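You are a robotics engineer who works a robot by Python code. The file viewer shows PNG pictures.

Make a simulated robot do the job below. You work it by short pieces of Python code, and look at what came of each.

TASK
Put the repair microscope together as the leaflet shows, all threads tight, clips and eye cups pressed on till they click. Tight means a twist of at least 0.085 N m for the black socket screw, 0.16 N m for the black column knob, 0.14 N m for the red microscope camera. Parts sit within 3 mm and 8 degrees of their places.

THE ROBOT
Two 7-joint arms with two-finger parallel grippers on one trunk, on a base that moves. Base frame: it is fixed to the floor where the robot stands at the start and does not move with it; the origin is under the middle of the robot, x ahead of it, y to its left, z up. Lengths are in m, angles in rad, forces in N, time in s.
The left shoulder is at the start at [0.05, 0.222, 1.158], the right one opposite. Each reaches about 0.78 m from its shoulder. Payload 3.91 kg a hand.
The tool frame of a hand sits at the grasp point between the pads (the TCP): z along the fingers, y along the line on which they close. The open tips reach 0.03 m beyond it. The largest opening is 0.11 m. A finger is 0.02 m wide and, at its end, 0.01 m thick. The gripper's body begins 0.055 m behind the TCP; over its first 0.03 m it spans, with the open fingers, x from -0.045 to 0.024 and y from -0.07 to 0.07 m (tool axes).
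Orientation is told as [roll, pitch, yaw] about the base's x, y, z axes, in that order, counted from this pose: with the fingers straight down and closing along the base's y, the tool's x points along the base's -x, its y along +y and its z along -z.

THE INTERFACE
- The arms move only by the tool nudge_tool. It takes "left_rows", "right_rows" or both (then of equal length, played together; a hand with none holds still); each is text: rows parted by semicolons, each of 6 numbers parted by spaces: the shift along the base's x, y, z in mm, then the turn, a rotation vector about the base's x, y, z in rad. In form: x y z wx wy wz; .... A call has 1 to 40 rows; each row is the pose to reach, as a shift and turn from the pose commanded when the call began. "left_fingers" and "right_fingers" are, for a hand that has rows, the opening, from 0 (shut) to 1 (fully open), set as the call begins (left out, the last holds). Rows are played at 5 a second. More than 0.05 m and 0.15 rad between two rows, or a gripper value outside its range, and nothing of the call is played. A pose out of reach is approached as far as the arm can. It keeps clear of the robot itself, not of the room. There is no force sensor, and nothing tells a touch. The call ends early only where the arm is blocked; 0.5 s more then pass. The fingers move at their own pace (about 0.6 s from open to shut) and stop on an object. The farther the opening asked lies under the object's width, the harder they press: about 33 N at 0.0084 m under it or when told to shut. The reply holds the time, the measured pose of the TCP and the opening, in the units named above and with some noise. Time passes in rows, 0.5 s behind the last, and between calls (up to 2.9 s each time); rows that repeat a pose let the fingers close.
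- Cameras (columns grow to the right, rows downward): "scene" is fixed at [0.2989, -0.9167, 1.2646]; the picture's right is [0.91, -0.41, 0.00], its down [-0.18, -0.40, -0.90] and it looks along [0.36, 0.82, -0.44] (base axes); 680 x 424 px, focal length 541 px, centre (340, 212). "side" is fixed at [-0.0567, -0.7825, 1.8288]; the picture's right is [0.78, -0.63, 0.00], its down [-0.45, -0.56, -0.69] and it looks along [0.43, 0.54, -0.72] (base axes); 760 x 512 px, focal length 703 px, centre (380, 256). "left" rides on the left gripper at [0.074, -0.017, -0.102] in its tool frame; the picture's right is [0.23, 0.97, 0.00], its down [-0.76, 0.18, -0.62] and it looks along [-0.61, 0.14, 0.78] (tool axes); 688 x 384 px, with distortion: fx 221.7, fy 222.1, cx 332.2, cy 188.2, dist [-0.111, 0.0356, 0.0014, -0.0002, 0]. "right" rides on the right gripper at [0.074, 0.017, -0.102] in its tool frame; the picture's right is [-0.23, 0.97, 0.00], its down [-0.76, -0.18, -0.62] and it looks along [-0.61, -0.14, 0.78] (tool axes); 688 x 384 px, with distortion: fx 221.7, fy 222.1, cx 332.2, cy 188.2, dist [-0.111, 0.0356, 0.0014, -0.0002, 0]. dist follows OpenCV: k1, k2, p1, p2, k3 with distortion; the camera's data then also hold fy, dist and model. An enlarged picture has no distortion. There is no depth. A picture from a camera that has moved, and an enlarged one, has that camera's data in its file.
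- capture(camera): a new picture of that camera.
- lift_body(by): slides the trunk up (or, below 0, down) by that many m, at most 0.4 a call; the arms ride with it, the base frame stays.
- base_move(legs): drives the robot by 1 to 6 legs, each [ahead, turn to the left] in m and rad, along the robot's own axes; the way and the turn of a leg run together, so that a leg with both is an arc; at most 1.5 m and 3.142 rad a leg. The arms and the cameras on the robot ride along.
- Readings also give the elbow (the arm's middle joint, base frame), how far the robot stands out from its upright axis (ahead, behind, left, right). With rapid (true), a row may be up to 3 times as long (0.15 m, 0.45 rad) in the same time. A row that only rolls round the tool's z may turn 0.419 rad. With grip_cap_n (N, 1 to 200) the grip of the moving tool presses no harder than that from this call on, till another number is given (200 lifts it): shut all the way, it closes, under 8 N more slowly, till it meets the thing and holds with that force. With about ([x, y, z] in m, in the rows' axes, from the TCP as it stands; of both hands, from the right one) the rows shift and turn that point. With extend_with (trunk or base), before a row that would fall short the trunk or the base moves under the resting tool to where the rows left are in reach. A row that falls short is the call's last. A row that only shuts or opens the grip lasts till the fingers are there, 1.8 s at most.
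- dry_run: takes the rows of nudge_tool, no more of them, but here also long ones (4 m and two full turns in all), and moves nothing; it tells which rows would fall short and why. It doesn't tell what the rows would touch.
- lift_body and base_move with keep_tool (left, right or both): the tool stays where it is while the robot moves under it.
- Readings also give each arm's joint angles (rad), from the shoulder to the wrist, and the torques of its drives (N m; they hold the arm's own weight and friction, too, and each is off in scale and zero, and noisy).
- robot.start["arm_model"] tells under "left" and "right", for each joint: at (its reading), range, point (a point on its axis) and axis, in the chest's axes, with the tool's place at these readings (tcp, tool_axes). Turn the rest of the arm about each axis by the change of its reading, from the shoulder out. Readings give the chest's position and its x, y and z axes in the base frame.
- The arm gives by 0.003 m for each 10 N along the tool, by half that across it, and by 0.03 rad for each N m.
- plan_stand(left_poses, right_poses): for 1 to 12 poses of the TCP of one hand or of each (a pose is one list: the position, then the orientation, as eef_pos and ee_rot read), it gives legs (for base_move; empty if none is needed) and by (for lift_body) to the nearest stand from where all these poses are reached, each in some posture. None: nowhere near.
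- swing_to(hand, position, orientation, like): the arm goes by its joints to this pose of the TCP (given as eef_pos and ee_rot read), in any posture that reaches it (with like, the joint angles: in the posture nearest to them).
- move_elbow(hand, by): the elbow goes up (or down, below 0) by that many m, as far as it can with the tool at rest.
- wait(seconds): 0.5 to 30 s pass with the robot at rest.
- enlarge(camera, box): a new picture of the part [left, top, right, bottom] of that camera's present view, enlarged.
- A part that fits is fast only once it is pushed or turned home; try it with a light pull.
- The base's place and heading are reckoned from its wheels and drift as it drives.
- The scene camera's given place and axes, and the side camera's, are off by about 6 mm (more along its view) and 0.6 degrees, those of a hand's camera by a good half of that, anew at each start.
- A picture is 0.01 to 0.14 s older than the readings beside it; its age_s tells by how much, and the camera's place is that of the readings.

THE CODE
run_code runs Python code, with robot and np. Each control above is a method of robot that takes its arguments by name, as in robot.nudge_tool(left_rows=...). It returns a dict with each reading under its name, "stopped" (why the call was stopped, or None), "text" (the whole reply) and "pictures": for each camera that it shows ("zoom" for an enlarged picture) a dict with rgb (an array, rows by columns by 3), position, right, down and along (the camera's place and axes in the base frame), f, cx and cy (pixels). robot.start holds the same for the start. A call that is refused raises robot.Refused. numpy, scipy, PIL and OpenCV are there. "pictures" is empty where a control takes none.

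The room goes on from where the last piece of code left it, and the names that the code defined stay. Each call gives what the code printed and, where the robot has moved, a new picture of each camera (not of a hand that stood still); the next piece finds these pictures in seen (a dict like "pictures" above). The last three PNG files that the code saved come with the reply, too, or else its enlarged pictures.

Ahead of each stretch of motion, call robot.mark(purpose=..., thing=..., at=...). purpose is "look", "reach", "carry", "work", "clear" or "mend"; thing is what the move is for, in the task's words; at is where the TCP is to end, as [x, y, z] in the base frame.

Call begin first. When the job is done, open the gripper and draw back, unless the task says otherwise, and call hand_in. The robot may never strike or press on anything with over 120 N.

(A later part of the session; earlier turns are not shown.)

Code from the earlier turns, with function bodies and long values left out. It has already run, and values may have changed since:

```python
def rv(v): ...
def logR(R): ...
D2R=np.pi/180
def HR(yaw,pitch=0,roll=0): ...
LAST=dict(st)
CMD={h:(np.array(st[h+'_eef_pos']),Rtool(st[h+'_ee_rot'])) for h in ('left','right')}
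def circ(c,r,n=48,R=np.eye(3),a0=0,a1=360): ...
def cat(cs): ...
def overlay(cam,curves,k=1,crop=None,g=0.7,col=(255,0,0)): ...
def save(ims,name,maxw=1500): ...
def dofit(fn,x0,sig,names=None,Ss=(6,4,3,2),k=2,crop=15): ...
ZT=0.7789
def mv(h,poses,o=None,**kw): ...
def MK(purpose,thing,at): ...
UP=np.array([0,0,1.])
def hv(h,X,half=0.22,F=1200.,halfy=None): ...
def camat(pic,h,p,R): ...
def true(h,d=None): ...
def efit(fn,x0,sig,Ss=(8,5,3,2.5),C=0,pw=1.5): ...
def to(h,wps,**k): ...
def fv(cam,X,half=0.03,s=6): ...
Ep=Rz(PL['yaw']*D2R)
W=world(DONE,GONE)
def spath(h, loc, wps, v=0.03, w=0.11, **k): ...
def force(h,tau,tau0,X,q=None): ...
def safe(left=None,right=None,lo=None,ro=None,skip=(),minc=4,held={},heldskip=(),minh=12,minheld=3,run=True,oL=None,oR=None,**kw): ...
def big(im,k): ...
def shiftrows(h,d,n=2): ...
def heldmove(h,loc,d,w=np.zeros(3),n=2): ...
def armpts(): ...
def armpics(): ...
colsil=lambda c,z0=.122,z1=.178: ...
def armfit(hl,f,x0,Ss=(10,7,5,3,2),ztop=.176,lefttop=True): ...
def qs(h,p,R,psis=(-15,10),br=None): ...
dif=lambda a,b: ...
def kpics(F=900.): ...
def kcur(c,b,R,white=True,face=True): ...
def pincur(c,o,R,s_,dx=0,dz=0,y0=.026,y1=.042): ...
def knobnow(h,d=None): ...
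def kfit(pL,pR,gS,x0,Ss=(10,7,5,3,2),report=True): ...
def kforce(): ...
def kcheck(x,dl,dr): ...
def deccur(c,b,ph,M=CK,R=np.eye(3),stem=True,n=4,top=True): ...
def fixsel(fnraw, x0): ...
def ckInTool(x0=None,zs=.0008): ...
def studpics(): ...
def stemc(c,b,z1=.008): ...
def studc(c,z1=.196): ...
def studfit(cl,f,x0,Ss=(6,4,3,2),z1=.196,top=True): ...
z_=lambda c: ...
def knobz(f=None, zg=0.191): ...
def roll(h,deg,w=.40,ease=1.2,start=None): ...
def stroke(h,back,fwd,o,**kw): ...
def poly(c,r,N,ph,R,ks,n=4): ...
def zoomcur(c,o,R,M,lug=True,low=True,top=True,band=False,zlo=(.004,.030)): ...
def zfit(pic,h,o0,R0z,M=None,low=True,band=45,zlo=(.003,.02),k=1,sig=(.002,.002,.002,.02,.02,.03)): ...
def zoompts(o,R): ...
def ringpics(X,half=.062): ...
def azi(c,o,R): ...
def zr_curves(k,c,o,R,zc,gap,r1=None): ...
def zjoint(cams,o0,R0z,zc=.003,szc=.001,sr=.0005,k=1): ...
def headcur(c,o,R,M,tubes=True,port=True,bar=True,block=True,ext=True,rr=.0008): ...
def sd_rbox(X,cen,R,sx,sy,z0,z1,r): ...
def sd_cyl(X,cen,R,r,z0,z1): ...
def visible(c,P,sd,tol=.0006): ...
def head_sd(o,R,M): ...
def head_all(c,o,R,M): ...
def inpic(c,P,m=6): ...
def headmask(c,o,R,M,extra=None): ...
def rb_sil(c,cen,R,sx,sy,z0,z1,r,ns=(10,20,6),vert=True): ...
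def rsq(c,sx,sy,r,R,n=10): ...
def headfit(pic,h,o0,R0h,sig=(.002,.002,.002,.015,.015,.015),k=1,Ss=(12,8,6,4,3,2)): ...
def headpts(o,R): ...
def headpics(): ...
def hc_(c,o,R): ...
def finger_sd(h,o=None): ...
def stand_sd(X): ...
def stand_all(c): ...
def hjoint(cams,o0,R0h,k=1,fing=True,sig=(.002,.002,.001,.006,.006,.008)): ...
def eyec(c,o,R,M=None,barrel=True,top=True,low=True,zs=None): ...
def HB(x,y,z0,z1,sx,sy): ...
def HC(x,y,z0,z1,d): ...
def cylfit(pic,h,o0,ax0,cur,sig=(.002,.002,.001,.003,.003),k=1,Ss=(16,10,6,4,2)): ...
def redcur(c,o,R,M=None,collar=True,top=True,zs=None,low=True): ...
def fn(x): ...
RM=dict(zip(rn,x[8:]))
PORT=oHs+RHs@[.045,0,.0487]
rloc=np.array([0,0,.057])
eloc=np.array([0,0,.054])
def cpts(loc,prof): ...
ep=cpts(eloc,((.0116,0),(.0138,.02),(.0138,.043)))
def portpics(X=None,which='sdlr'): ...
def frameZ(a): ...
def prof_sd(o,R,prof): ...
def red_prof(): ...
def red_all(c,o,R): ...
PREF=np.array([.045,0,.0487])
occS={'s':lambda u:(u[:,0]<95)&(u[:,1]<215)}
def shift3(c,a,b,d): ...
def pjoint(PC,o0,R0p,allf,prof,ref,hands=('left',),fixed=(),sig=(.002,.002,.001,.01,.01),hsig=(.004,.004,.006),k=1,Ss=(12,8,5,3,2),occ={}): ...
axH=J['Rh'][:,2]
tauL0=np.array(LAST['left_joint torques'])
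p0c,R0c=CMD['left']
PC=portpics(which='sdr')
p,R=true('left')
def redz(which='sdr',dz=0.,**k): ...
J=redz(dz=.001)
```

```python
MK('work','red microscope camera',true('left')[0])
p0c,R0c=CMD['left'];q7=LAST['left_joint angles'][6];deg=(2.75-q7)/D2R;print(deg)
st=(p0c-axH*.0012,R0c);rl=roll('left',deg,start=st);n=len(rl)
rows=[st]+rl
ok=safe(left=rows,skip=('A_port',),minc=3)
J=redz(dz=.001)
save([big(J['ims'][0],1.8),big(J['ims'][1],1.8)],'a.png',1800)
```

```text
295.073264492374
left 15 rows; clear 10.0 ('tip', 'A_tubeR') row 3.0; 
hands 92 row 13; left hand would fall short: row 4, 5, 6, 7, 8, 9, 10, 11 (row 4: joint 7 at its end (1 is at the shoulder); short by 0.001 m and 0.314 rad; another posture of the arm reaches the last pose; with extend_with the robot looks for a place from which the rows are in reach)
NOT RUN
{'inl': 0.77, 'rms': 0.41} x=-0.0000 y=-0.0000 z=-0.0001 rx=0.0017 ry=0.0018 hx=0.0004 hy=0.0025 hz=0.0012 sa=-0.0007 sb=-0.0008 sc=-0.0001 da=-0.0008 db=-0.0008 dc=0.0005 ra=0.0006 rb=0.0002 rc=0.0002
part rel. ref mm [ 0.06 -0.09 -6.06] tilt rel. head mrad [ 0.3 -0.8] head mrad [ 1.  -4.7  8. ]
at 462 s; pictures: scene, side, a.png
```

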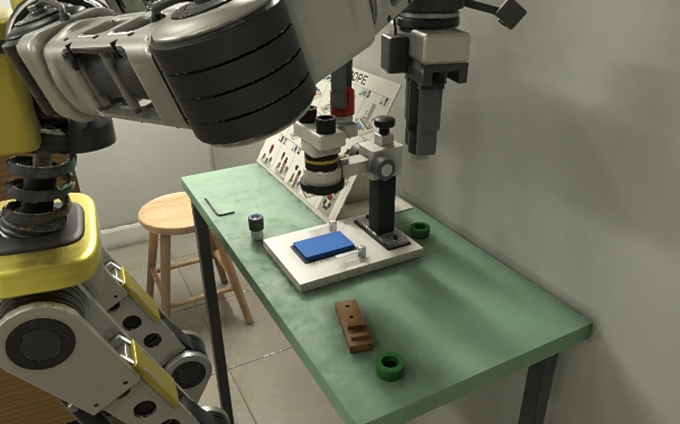

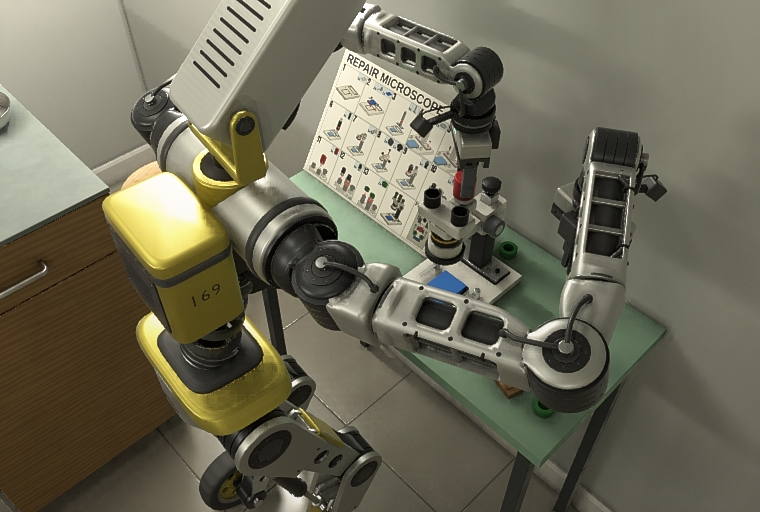

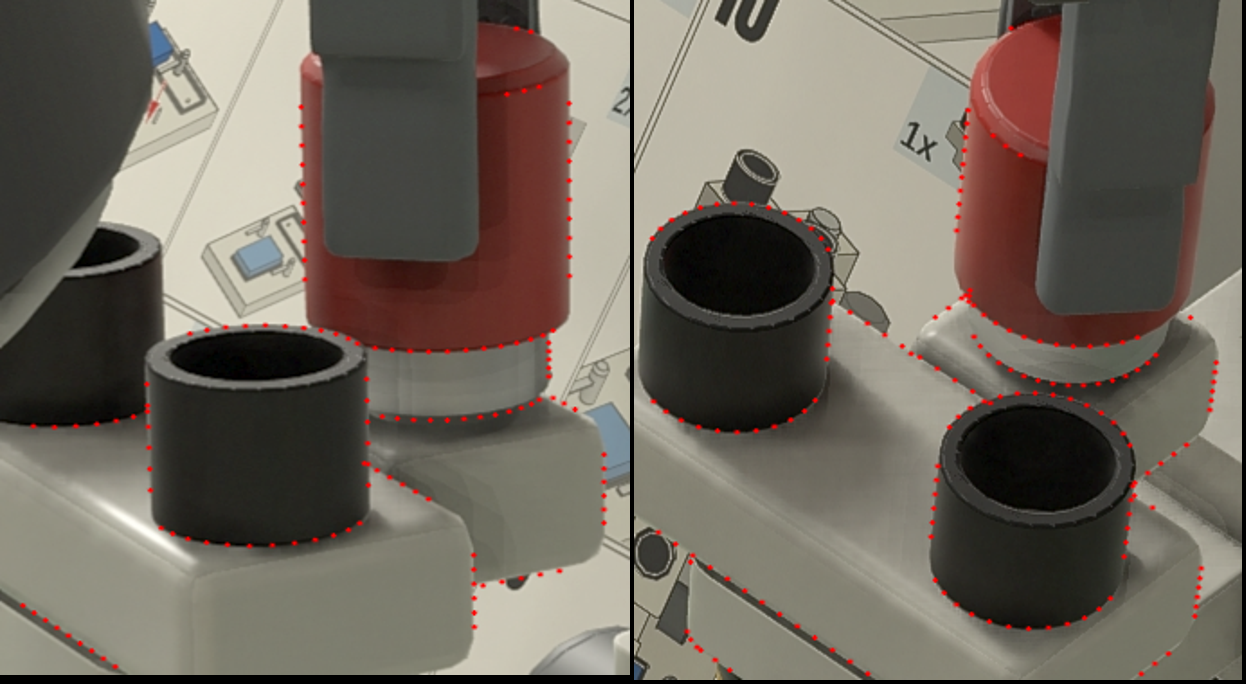

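```python
back=roll('left',-(2.8-q7)/D2R)
ok=safe(left=back,skip=('A_port',),minc=3)
print('tau7',LAST['left_joint torques'][6])
J=redz(dz=.001)
if ok:
    p0c,R0c=CMD['left'];st=(p0c-axH*.0012,R0c)
    ok=safe(left=[st]+roll('left',322,start=st),skip=('A_port',),minc=3)
    J=redz(dz=.001)
save([big(J['ims'][0],1.8),big(J['ims'][1],1.8)],'a.png',1800)
```

```text
left 14 rows; clear 10.8 ('tip', 'A_tubeR') row 0.5; 
hands 93 row 5; every row is in reach
t=465.2 left pos [ 0.6278 -0.1695  1.0735] err mm [ 1.  -0.6  0.5] mrad [  3.  -3. -11.] open 0.037 q [ 2.32 -0.22 -2.17  1.3  -0.6   1.22  2.52] tau [11.57, 6.71, 2.52, -3.34, 0.44, 0.63, 0.71]
tau7 0.71
{'inl': 0.75, 'rms': 0.4} x=-0.0000 y=0.0002 z=-0.0001 rx=-0.0042 ry=-0.0015 hx=-0.0107 hy=-0.0006 hz=0.0506 sa=-0.0008 sb=-0.0001 sc=-0.0000 da=-0.0008 db=-0.0001 dc=0.0002 ra=0.0011 rb=-0.0006 rc=0.0006
part rel. ref mm [ 0.05  0.16 -6.09] tilt rel. head mrad [ 5.1 -0.9] head mrad [-9.8 -7.7 57.5]
left 17 rows; clear 9.8 ('tip', 'A_tubeR') row 7.0; 
hands 93 row 11; every row is in reach
t=468.9 left pos [ 0.6279 -0.1695  1.0738] err mm [ 1.1 -0.6  2. ] mrad [5. 2. 3.] open 0.0362 q [ 1.83 -0.08 -1.54  1.3  -1.33  1.65 -2.79] tau [12.85, 1.08, 5.59, -1.28, 0.07, 0.33, -0.03]
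{'inl': 0.77, 'rms': 0.39} x=0.0000 y=0.0001 z=0.0002 rx=-0.0049 ry=-0.0024 hx=-0.0074 hy=-0.0023 hz=-0.0050 sa=-0.0007 sb=-0.0007 sc=0.0001 da=-0.0008 db=-0.0007 dc=0.0003 ra=0.0007 rb=-0.0004 rc=0.0005
part rel. ref mm [ 0.07  0.1  -6.99] tilt rel. head mrad [ 1.6 -0.3] head mrad [-6.8 -9.4  1.9]
at 469 s; pictures: scene, left, side, a.png
```

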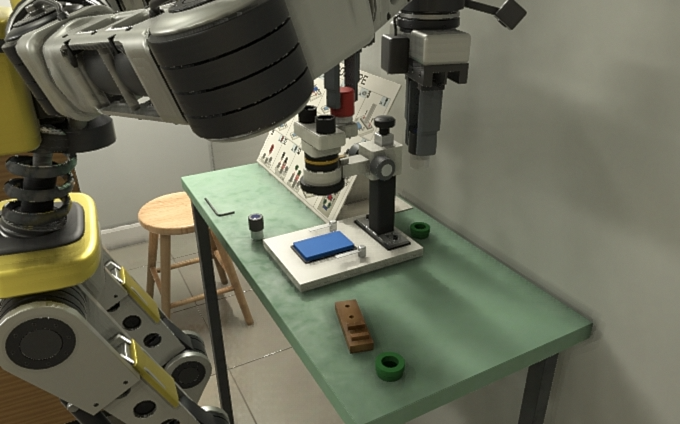

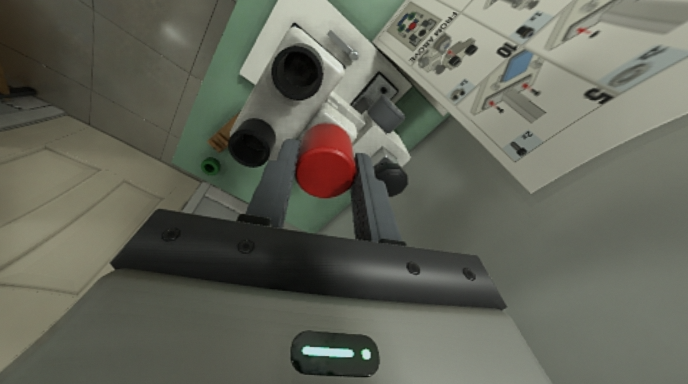

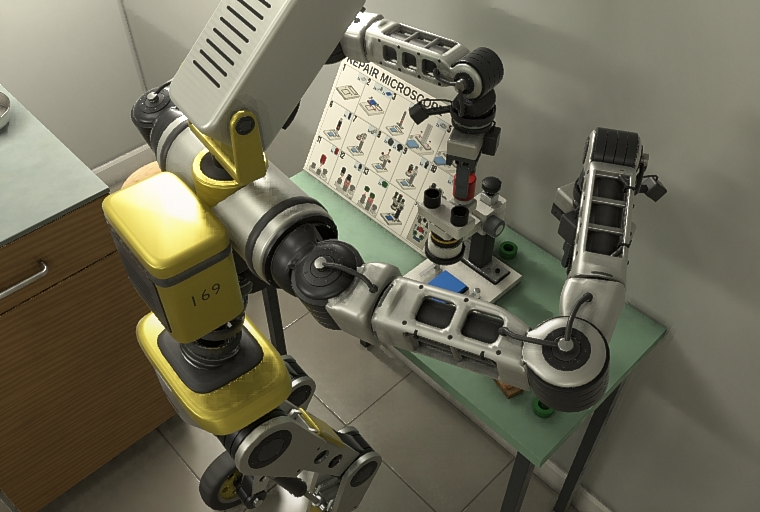

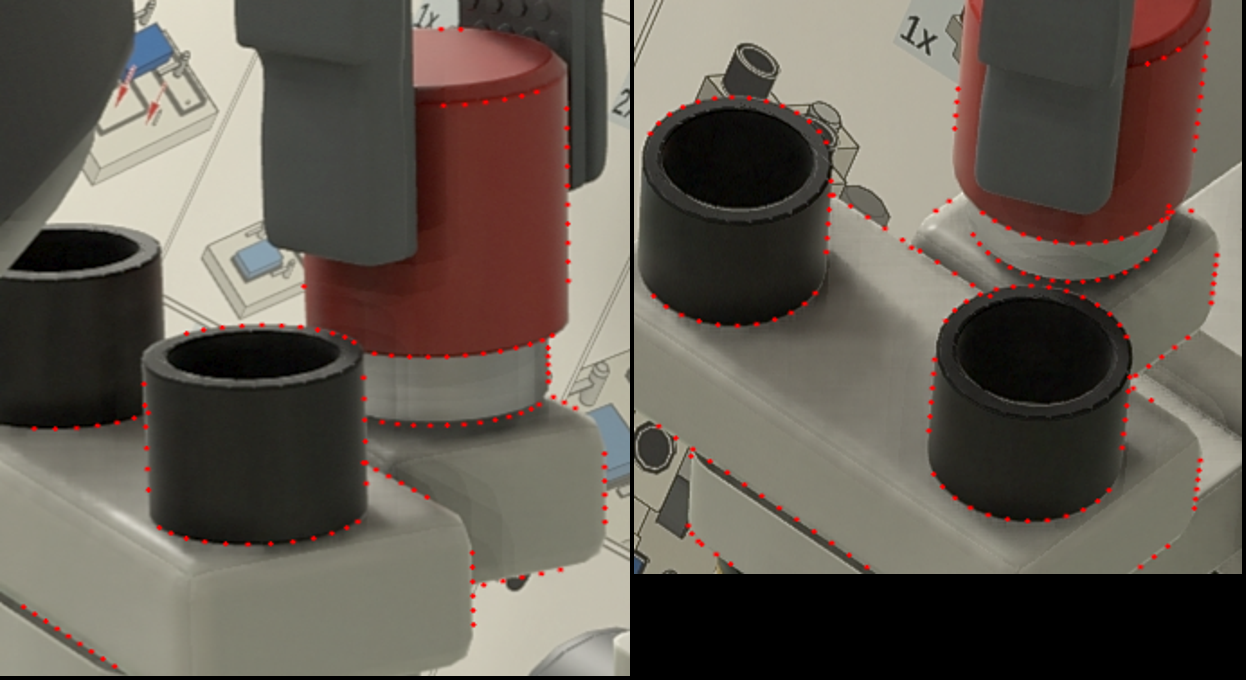

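```python
MK('work','red microscope camera',true('left')[0])
print(LAST['time_s'],LAST['left_joint angles'],LAST['left_opening'])
ok=stroke('left',320,320,.048)
J=redz(dz=0.)
save([big(J['ims'][0],1.8),big(J['ims'][1],1.8)],'a.png',1800)
```

```text
468.9 [1.829, -0.077, -1.539, 1.297, -1.333, 1.649, -2.791] 0.0362
t 477.2 q7 2.524 -> -2.784 tau7 0.08 0.12 open 0.0475 0.0363 err [ 1.5 -0.8 -0.4]
{'inl': 0.79, 'rms': 0.39} x=-0.0000 y=0.0000 z=0.0003 rx=-0.0036 ry=-0.0002 hx=-0.0046 hy=0.0004 hz=-0.0115 sa=-0.0006 sb=-0.0008 sc=0.0001 da=-0.0009 db=-0.0009 dc=0.0003 ra=0.0003 rb=-0.0004 rc=0.0004
part rel. ref mm [ 0.06 -0.04 -7.86] tilt rel. head mrad [ 0.1 -0.8] head mrad [-4.  -6.7 -4.6]
at 477 s; pictures: scene, side, a.png
```

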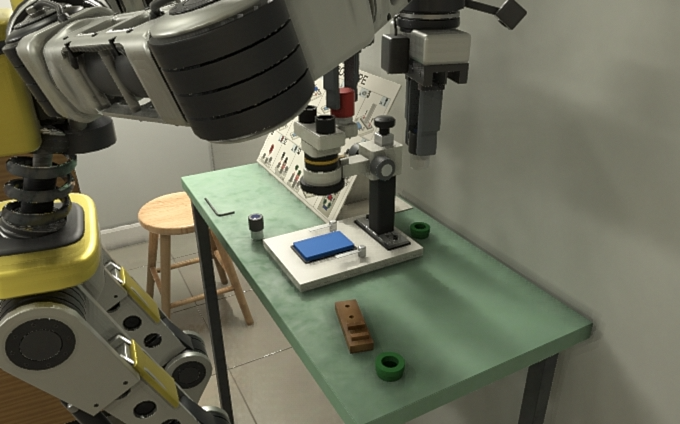

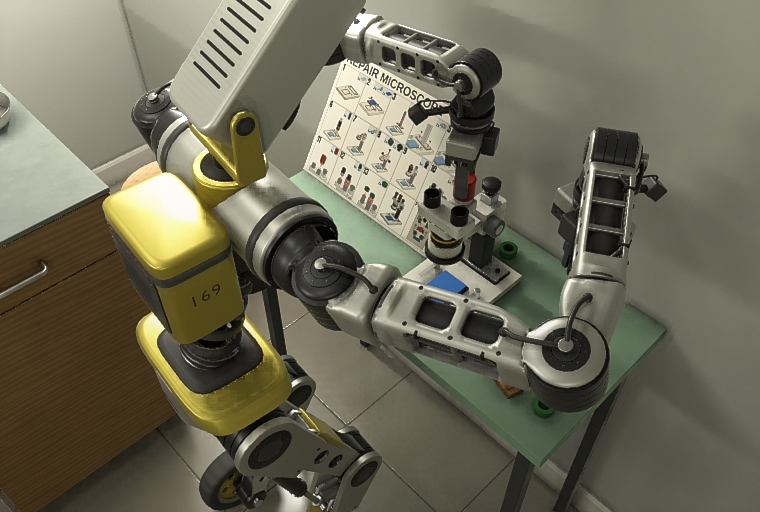

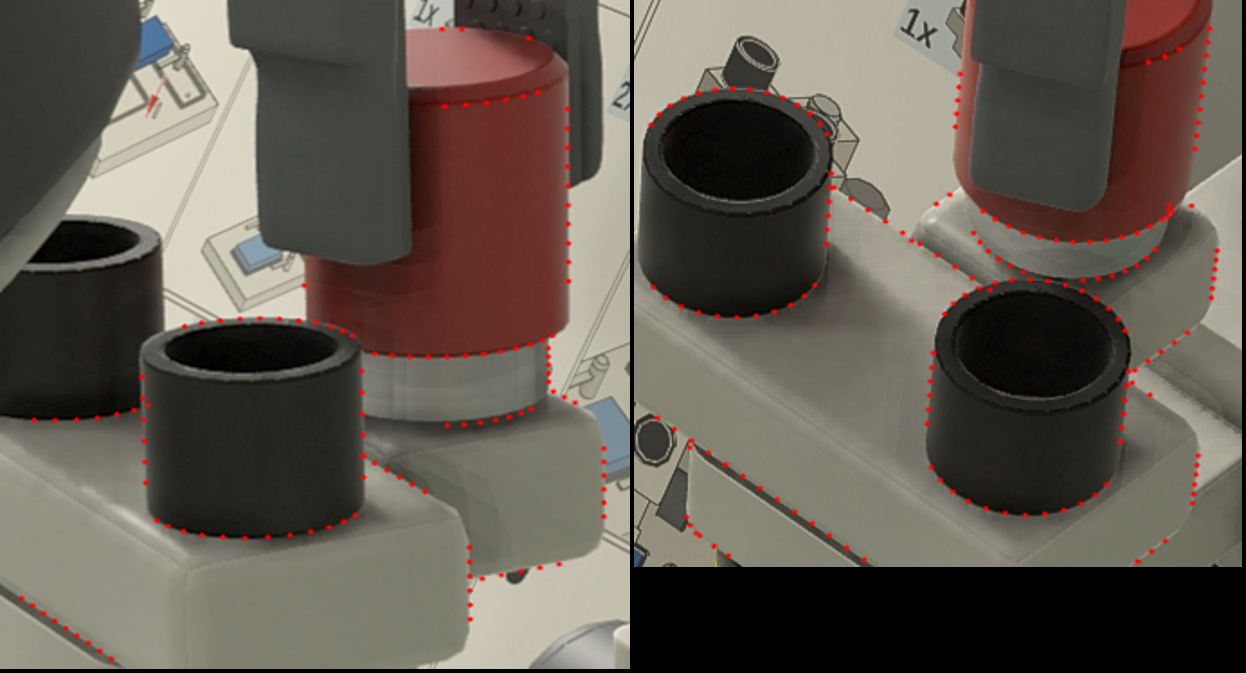

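```python
Xg=PORT-UP*.008
gs=fv('scene',Xg+Ep@[.006,-.008,0],.024)
gr=camat(hv('right',Xg,.11,4000.,.09),'right',*true('right'))
x_=J['x'];gs2=shift3(gs,*x_[8:11]);gr2=shift3(gr,*x_[14:17])
oh_,Rh_=J['oh'],J['Rh']
def ringz(c,z,r=None): 
    C=oh_+Rh_@[.045,0,z];a=azi(c,C,Rh_);return circ(C,r or RM['rc'],9,Rh_,a0=a-60,a1=a+80)
im1=overlay(gs2,[ringz(gs2,.0403)],5,None,g=.6);im2=overlay(gr2,[ringz(gr2,.0403)],1,None,g=.6)
save([im1,im2],'a.png',1900)
```

```text
at 477 s; pictures: a.png
```

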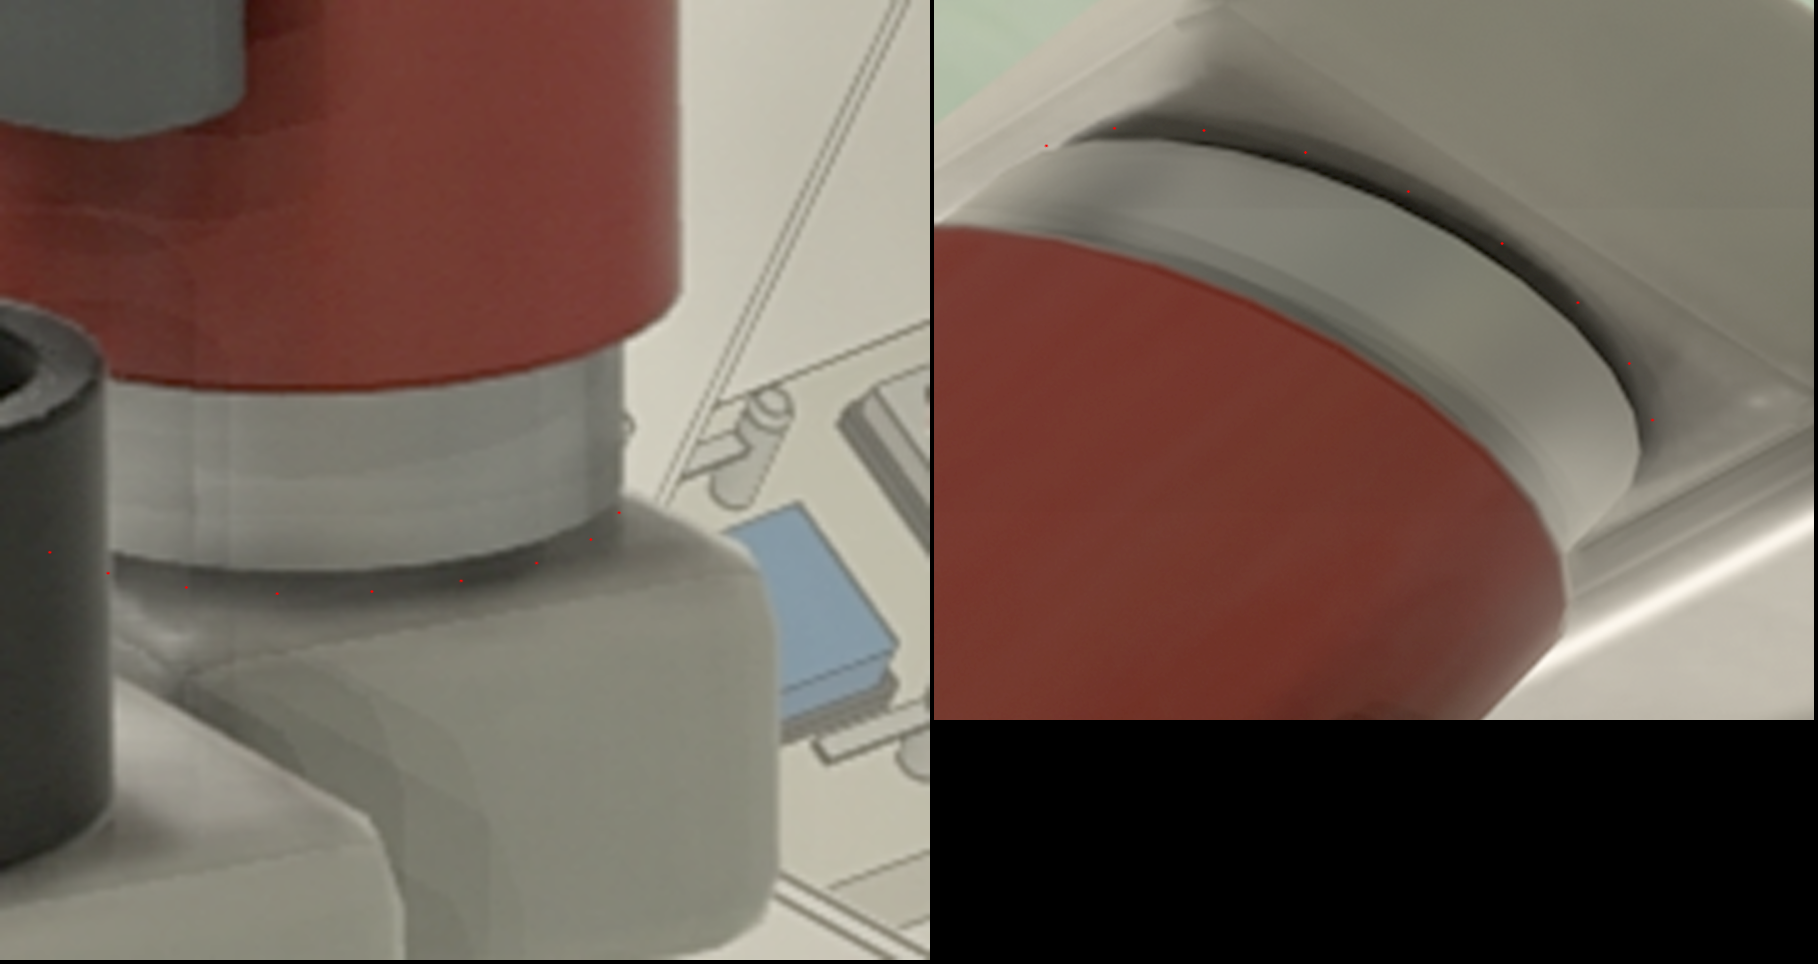

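```python
p0c,R0c=CMD['left'];CMDsave=CMD['left']
r=mv('left',[(p0c-axH*.0008,R0c)]+roll('left',-320,start=(p0c-axH*.0008,R0c)),.048,quiet=True);print(LAST['left_joint angles'][6],LAST['left_joint torques'][6])
if not r['stopped']:
    r=mv('left',[CMD['left']]+roll('left',315),0.)
J=redz(dz=0.)
def gapview(J):
    Xg=PORT-UP*.008;gs=fv('scene',Xg+Ep@[.006,-.008,0],.024);c=shift3(gs,*J['x'][8:11]);C=lambda z:J['oh']+J['Rh']@[.045,0,z];a=azi(c,C(.04),J['Rh'])
    x,i=efit(lambda x:[(c,circ(C(x[0]),RM['rc'],20,J['Rh'],a0=a-30,a1=a+55))],[.0487+J['d'][2]+.0005],[.001],(4,3,2));print('collar edge z mm',round(x[0]*1000,2),i)
    return overlay(c,[circ(C(.0403),RM['rc'],9,J['Rh'],a0=a-60,a1=a+80)],4,None,g=.6)
save([gapview(J)],'a.png')
```

```text
2.534 0.05
t=486.0 left pos [ 0.627  -0.1691  1.0707] err mm [ 0.2 -0.2 -0.3] mrad [-0. -3. -0.] open 0.0371 q [ 1.82 -0.07 -1.53  1.31 -1.35  1.65 -2.7 ] tau [13.65, 2.44, 6.65, -1.5, 0.32, 0.35, 0.11]
{'inl': 0.81, 'rms': 0.37} x=0.0000 y=-0.0001 z=0.0002 rx=-0.0044 ry=-0.0014 hx=-0.0023 hy=-0.0012 hz=-0.0250 sa=-0.0006 sb=-0.0009 sc=0.0001 da=-0.0009 db=-0.0011 dc=0.0004 ra=0.0001 rb=-0.0005 rc=0.0003
part rel. ref mm [ 0.08 -0.13 -8.78] tilt rel. head mrad [-2.9 -0.4] head mrad [ -1.8  -8.4 -18.2]
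collar edge z mm 40.65 {'inl': 1.0, 'rms': 0.18}
at 486 s; pictures: scene, left, side, a.png
```

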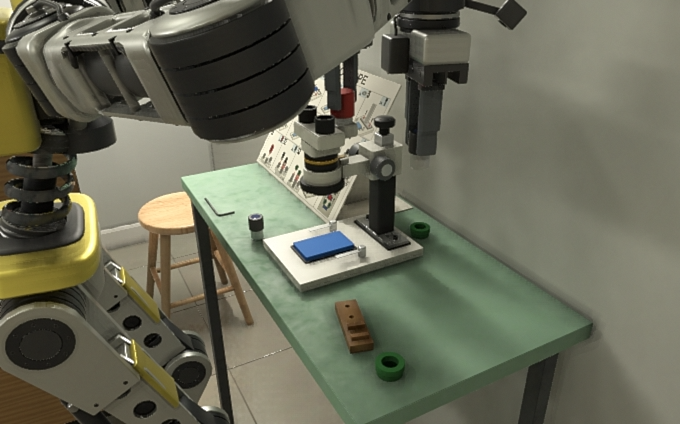

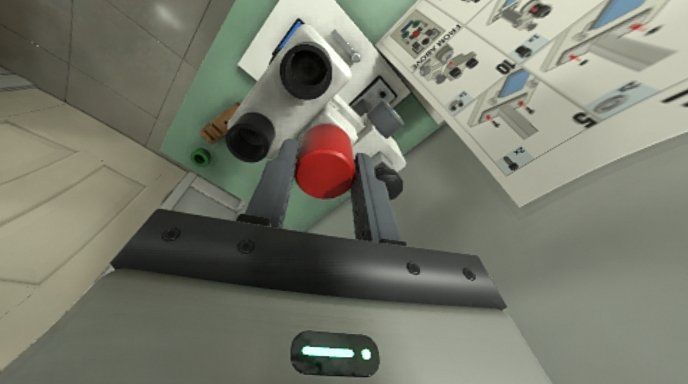

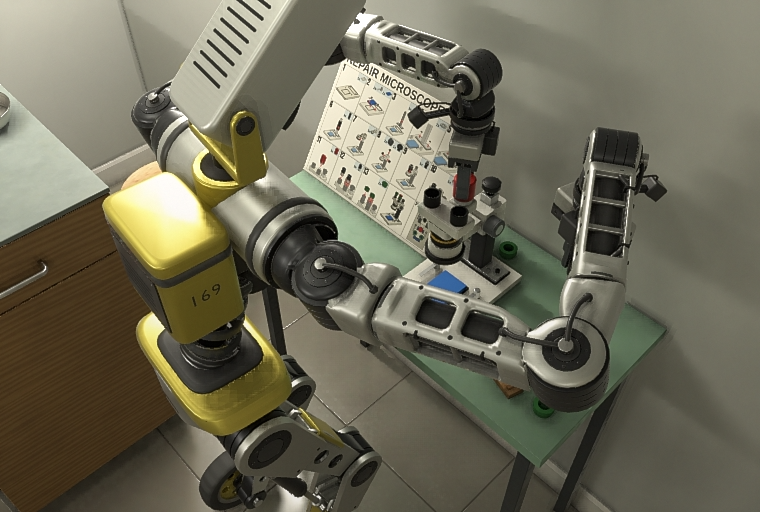

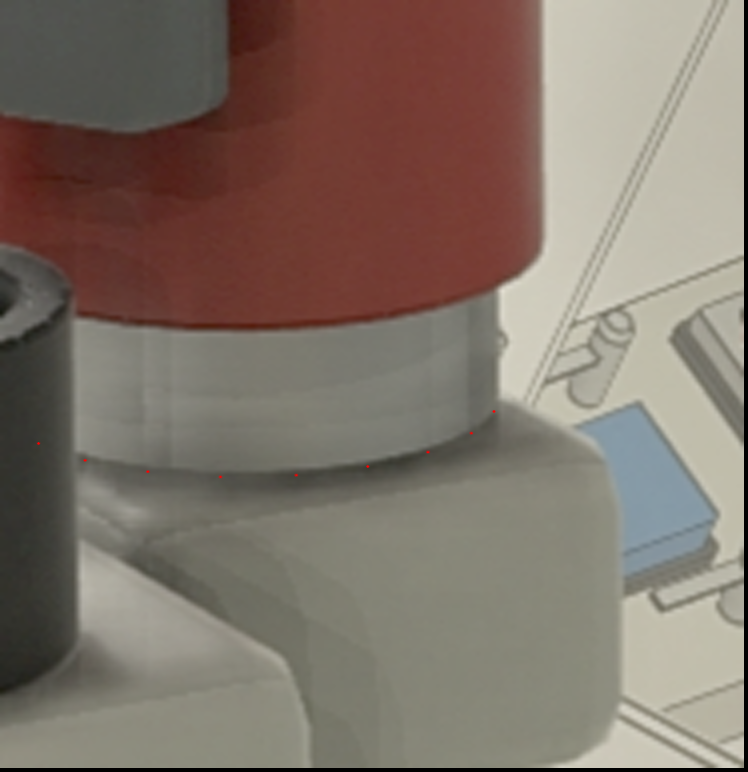

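```python
p0c,R0c=CMD['left']
r=mv('left',[(p0c-axH*.0006,R0c)]+roll('left',-230,start=(p0c-axH*.0006,R0c)),.048,quiet=True);print(LAST['left_joint angles'][6],LAST['left_joint torques'][6])
if not r['stopped']:
    r=mv('left',[CMD['left']]+roll('left',118),0.)
J=redz(dz=0.);save([gapview(J)],'a.png')
```

```text
1.19 0.02
t=492.2 left pos [ 0.6268 -0.1696  1.0704] err mm [-0.  -0.7 -0. ] mrad [3. 2. 2.] open 0.0369 q [ 1.93 -0.08 -1.67  1.31 -1.2   1.54 -0.77] tau [12.82, 2.91, 5.4, -1.08, 0.4, 0.5, -0.16]
{'inl': 0.81, 'rms': 0.39} x=-0.0001 y=-0.0003 z=0.0007 rx=-0.0057 ry=-0.0015 hx=-0.0085 hy=-0.0028 hz=-0.0565 sa=-0.0007 sb=-0.0010 sc=0.0003 da=-0.0013 db=-0.0014 dc=0.0004 ra=-0.0004 rb=-0.0004 rc=0.0006
part rel. ref mm [-0.01 -0.29 -8.92] tilt rel. head mrad [2.2 1. ] head mrad [ -8.  -10.  -49.7]
collar edge z mm 40.35 {'inl': 1.0, 'rms': 0.3}
at 492 s; pictures: scene, left, side, a.png
```

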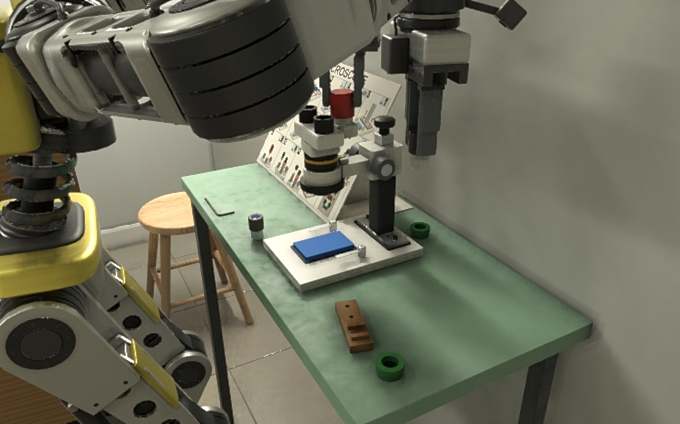

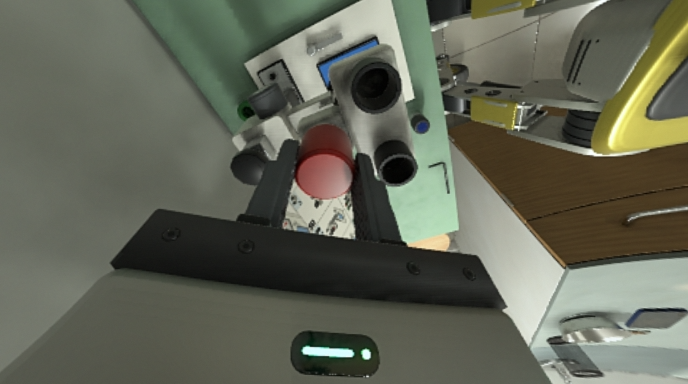

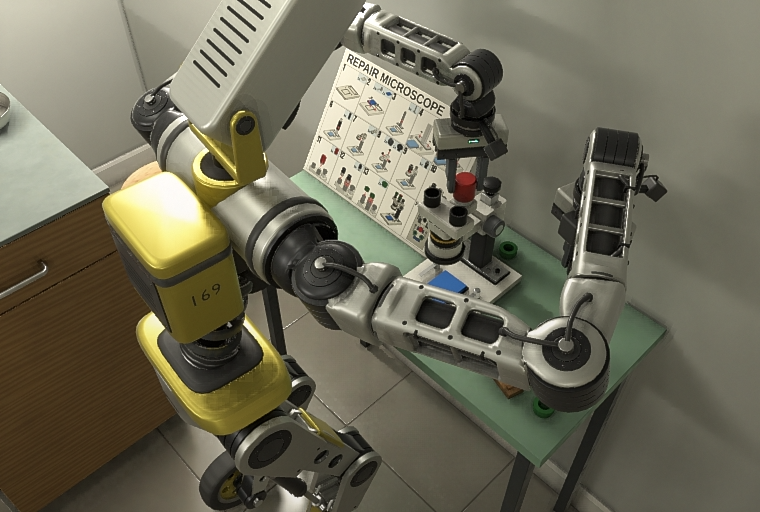

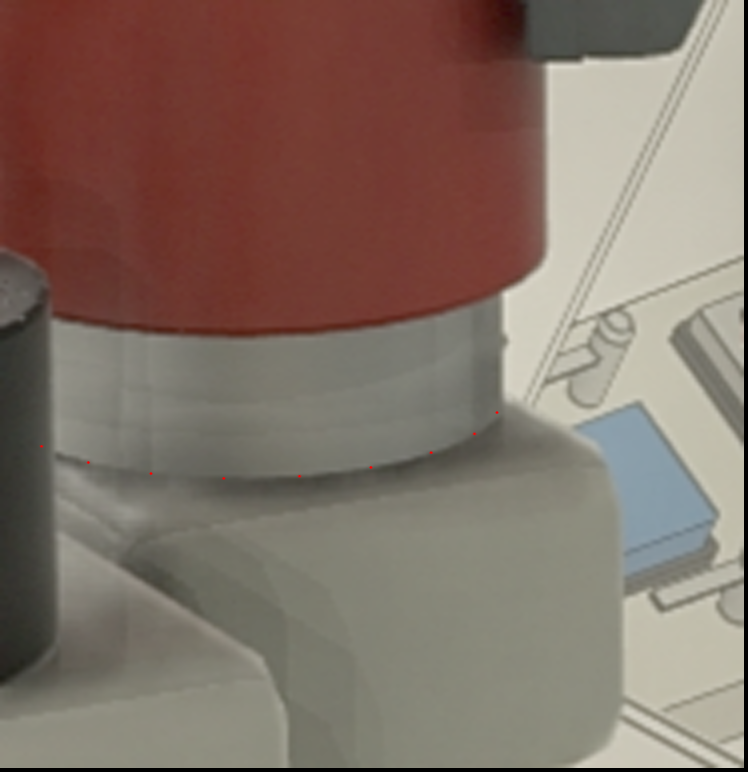

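```python
r=mv('left',roll('left',7))
J=redz(dz=0.)
print(LAST['left_joint torques'])
```

```text
t=492.8 left pos [ 0.6267 -0.1692  1.0705] err mm [-0.1 -0.3  0.1] mrad [ 0. -4. 15.] open 0.0369 q [ 1.92 -0.08 -1.66  1.31 -1.22  1.55 -0.88] tau [12.07, 3.11, 5.42, -0.97, 0.27, 0.6, -0.23]
{'inl': 0.82, 'rms': 0.39} x=-0.0000 y=-0.0002 z=0.0006 rx=-0.0062 ry=-0.0028 hx=-0.0114 hy=-0.0029 hz=-0.0583 sa=-0.0005 sb=-0.0009 sc=0.0002 da=-0.0010 db=-0.0012 dc=0.0005 ra=-0.0001 rb=-0.0005 rc=0.0005
part rel. ref mm [ 0.05 -0.16 -8.99] tilt rel. head mrad [ 4.7 -0.4] head mrad [-11.  -10.1 -51.4]
[12.07, 3.11, 5.42, -0.97, 0.27, 0.6, -0.23]
at 493 s; pictures: scene, left, side, 2112_zoom.png, 2113_zoom.png, 2114_zoom.png
```

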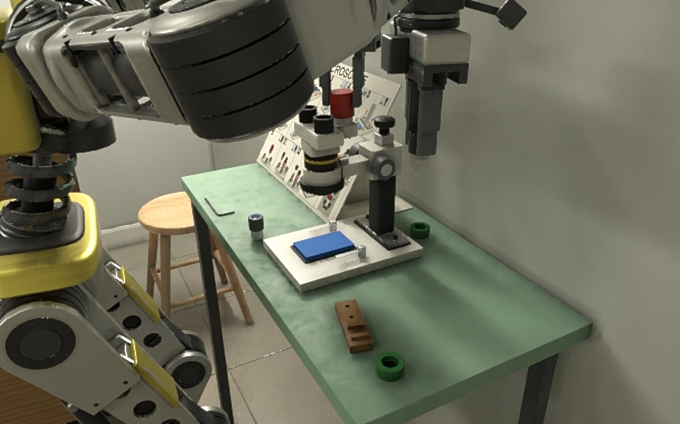

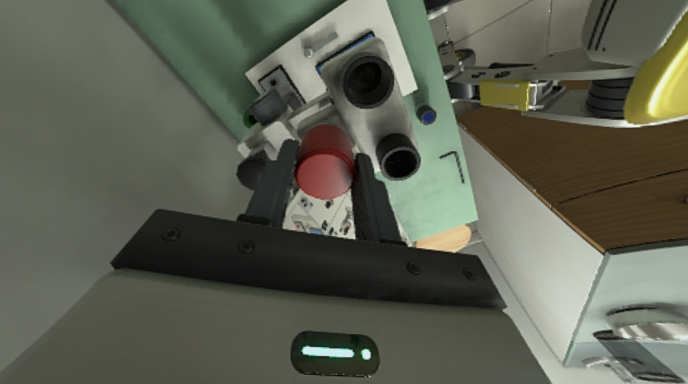

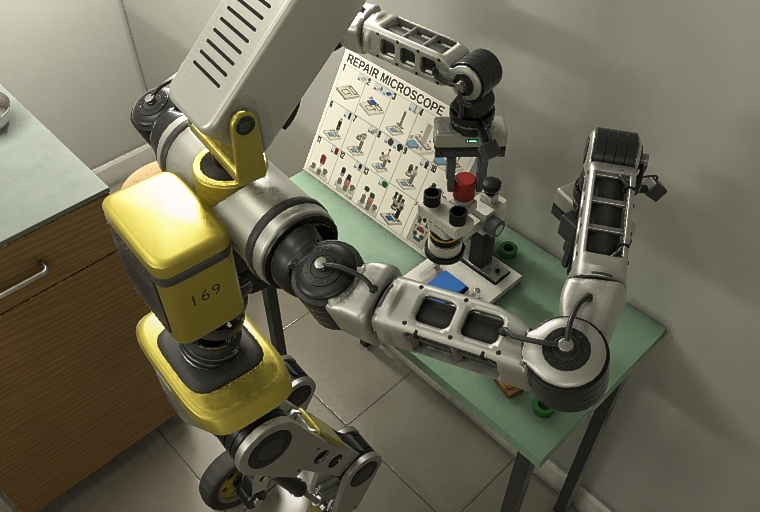

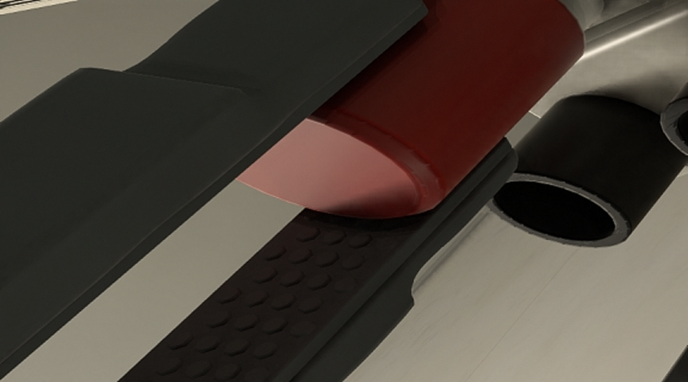

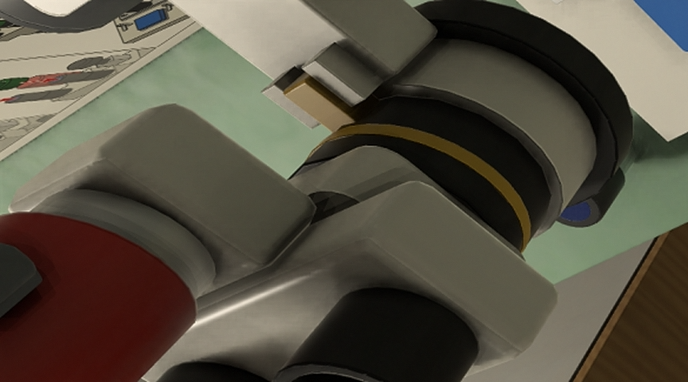

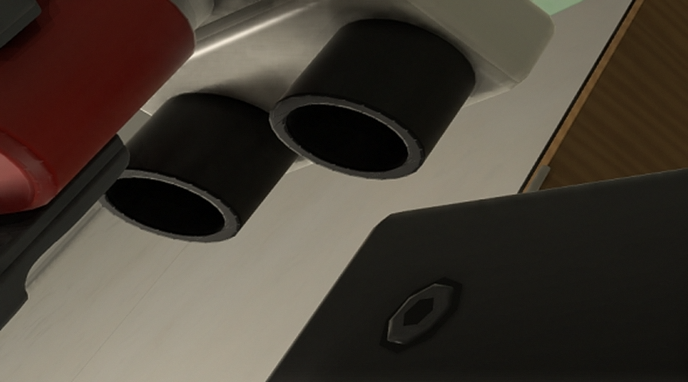

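```python
r=mv('left',roll('left',-3.7))
J=redz(dz=0.)
if abs(logR(Ep.T@J['Rh'])[2])<.025:
    W.pop('A_port',None);W['A_red']=HC(.045,0,.04,.0885,.038)
    p0,_=true('left');MK('clear','red microscope camera',p0+UP*.032)
    ok=safe(left=[CMD['left']]+shiftrows('left',UP*.032,2),lo=.052,skip=('A_red',),minc=3)
    PC=portpics()
    J=pjoint(PC,J['o'],J['R'],red_all,red_prof(),PREF,occ=occS,sig=(.001,.001,.001,.01,.01),hsig=(.01,.01,.02))
    save([big(J['ims'][0],1.8),big(J['ims'][1],1.8)],'a.png',1800)
```

```text
t=493.6 left pos [ 0.6269 -0.1689  1.0707] err mm [0.1 0.  0.3] mrad [2. 1. 2.] open 0.0369 q [ 1.92 -0.08 -1.66  1.31 -1.21  1.55 -0.83] tau [12.01, 2.68, 6.02, -1.72, 0.46, -0.19, 0.2]
{'inl': 0.81, 'rms': 0.35} x=-0.0000 y=-0.0002 z=0.0006 rx=-0.0040 ry=-0.0016 hx=-0.0069 hy=-0.0013 hz=-0.0083 sa=-0.0003 sb=-0.0007 sc=0.0000 da=-0.0005 db=-0.0008 dc=0.0004 ra=0.0004 rb=-0.0006 rc=0.0003
part rel. ref mm [ 0.04 -0.19 -9.02] tilt rel. head mrad [ 2.  -0.6] head mrad [-6.3 -8.5 -1.4]
left 3 rows; clear 5.5 ('tip', 'A_tubeL') row 0.5; 
hands 94 row 1; every row is in reach
t=494.8 left pos [ 0.6266 -0.1707  1.1034] err mm [-0.2 -1.8  1. ] mrad [2. 1. 2.] open 0.0519 q [ 1.97 -0.09 -1.62  1.26 -1.17  1.61 -0.86] tau [12.87, 3.81, 5.49, -2.09, 0.11, 0.16, 0.0]
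{'inl': 0.8, 'rms': 0.39} x=0.0000 y=-0.0000 z=-0.0000 rx=0.0018 ry=-0.0046 hx=-0.0041 hy=-0.0024 hz=-0.0068 sa=-0.0003 sb=-0.0008 sc=0.0002 da=-0.0005 db=-0.0009 dc=0.0003 la=-0.0004 lb=0.0006 lc=0.0009 ra=0.0005 rb=-0.0004 rc=0.0003
part rel. ref mm [ 0.05 -0.24 -9.04] tilt rel. head mrad [ 1. -4.] head mrad [-3.5 -9.6  0.1]
at 495 s; pictures: scene, left, side, a.png
```

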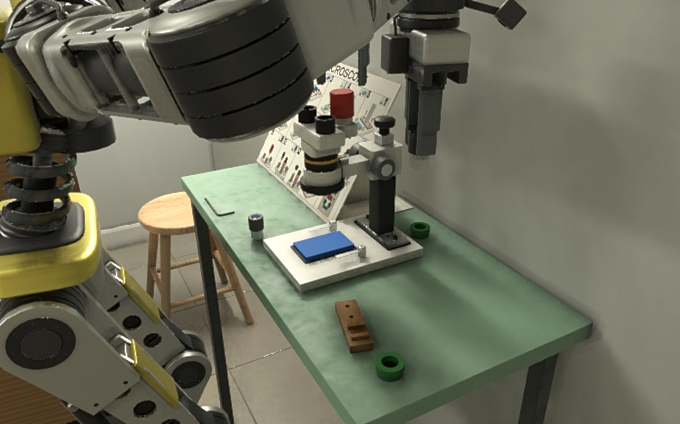

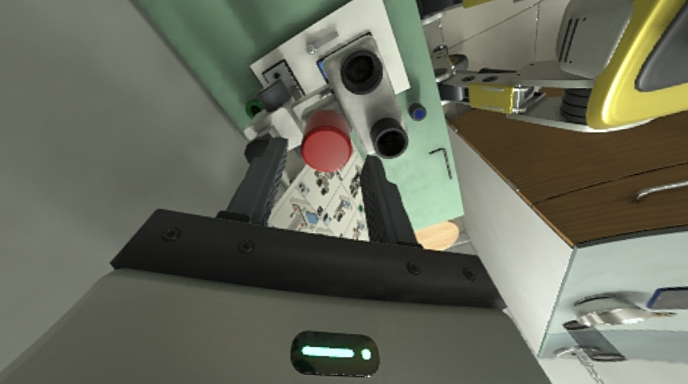

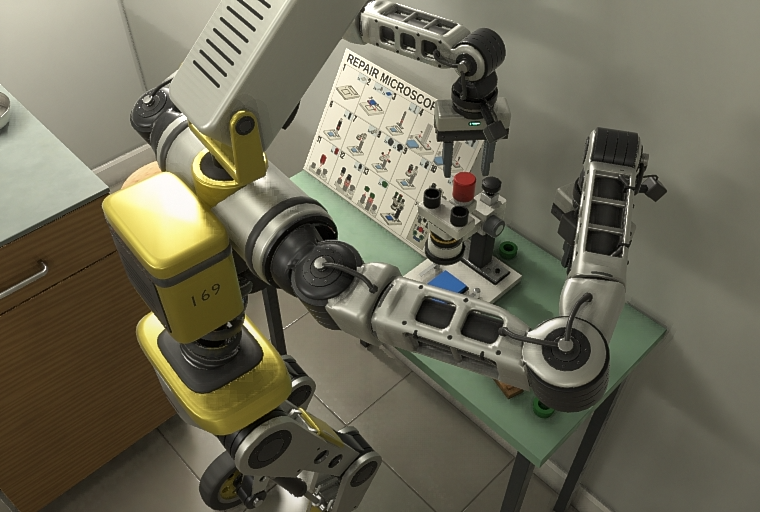

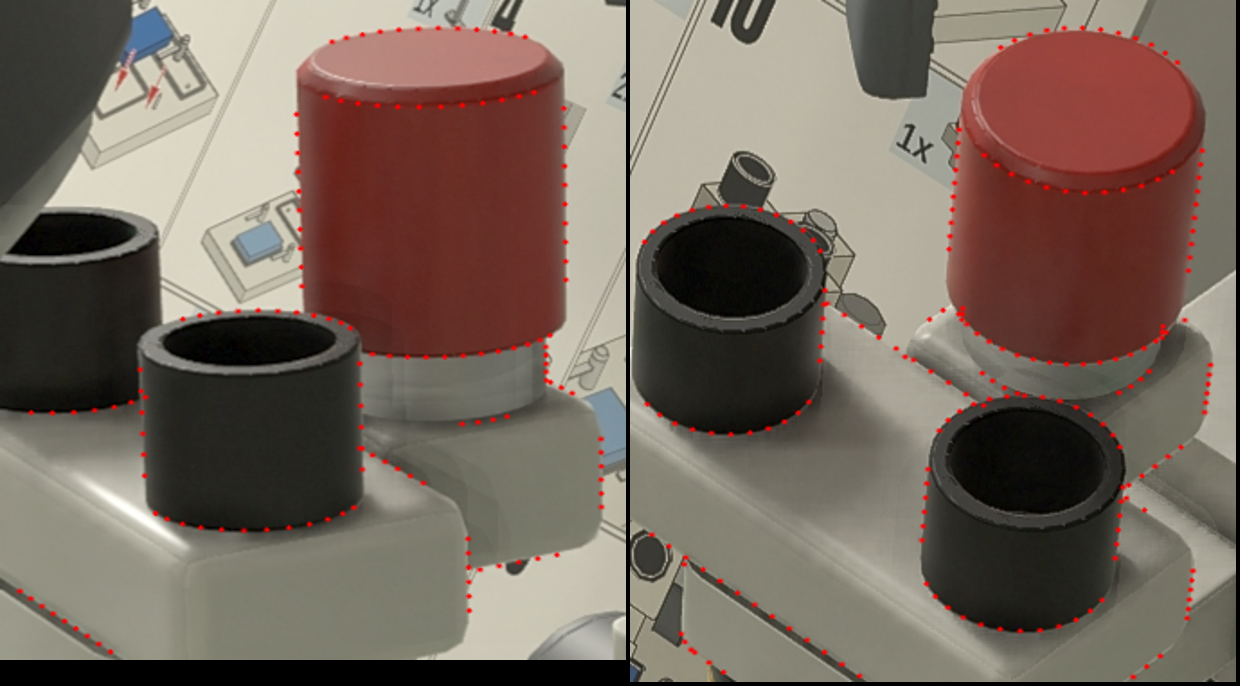

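```python
oHs,RHs=J['oh'].copy(),J['Rh'].copy();oRed=oHs+RHs@[.045,0,.0397];TH=rv(logR(RHs@Ep.T)*[1,1,0])
FIXRED=(oRed,RHs.copy(),lambda c,o,R:cat(redcur(c,o,R,collar=False,top=False)),red_prof())
e1=[fv('scene',np.array([.5046,-.0573,.805]),.04),fv('side',np.array([.5046,-.0573,.805]),.04)]
def fn(x): return [(e1[0],cat(eyec(e1[0],np.r_[x[:2],ZT],np.eye(3))))]
x,ims=dofit(fn,[.5046,-.0573],[.002,.002],'x y');E1=np.r_[x,ZT]
TR=oHs+RHs@[0,-.031,.0621];TL=oHs+RHs@[0,.031,.0621]
Rt=TH@HR(182);S=TR+UP*.005
rr=spath('right',eloc,[(S+np.array([.012,-.11,.016]),HR(177)),(S+np.array([0,-.02,.018]),Rt),(S,Rt)],v=.026)
RgL=HR(8);pgL=E1+UP*.054;p1=true('left')[0]
ll=to('left',[(p1+np.array([-.04,.07,.004]),HR(42)),(np.array([.52,-.06,1.04]),HR(22)),(pgL+UP*.09,RgL),(pgL+UP*.028,RgL)],v=.034)
rr=[CMD['right']]*max(0,min(3,len(ll)-len(rr)))+rr
MK('carry','eyepiece',S-Rt@eloc)
ok=safe(left=ll,right=rr,lo=.044,oL=.052,held={'right':ep},minheld=3,minc=4)
print(LAST['right_elbow'],LAST['left_elbow'])
```

```text
{'inl': 0.97, 'rms': 0.2} x=0.5047 y=-0.0572
left 13 rows; clear 11.7 ('tip', 'A_red') row 1.0; 
right 13 rows; clear 16.9 ('tip', 'A_red') row 13.0; held (4.8, 'A_tubeR', 13.0); 
hands 95 row 13; every row is in reach
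t=497.8 left pos [ 0.5046 -0.0584  0.8613] err mm [-0.1 -2.2  1.5] mrad [ 3. -2.  2.] open 0.0437 q [ 1.57  0.26 -1.96  2.08 -1.77  1.24 -1.15] tau [10.36, -0.1, 5.49, 0.87, -0.04, -0.01, 0.08]
t=497.8 right pos [ 0.5842 -0.2038  1.0967] err mm [-1.  1.  1.] mrad [-2.  3. -0.] open 0.0266 q [ 1.94  0.72 -1.54  2.    1.93 -1.7  -1.86] tau [9.07, 0.01, 6.03, -0.69, 0.08, 0.03, 0.07]
[0.4947, -0.4728, 1.2442] [0.5612, 0.2093, 1.1493]
at 498 s; pictures: scene, right, left, side, 2140_zoom.png, 2141_zoom.png
```

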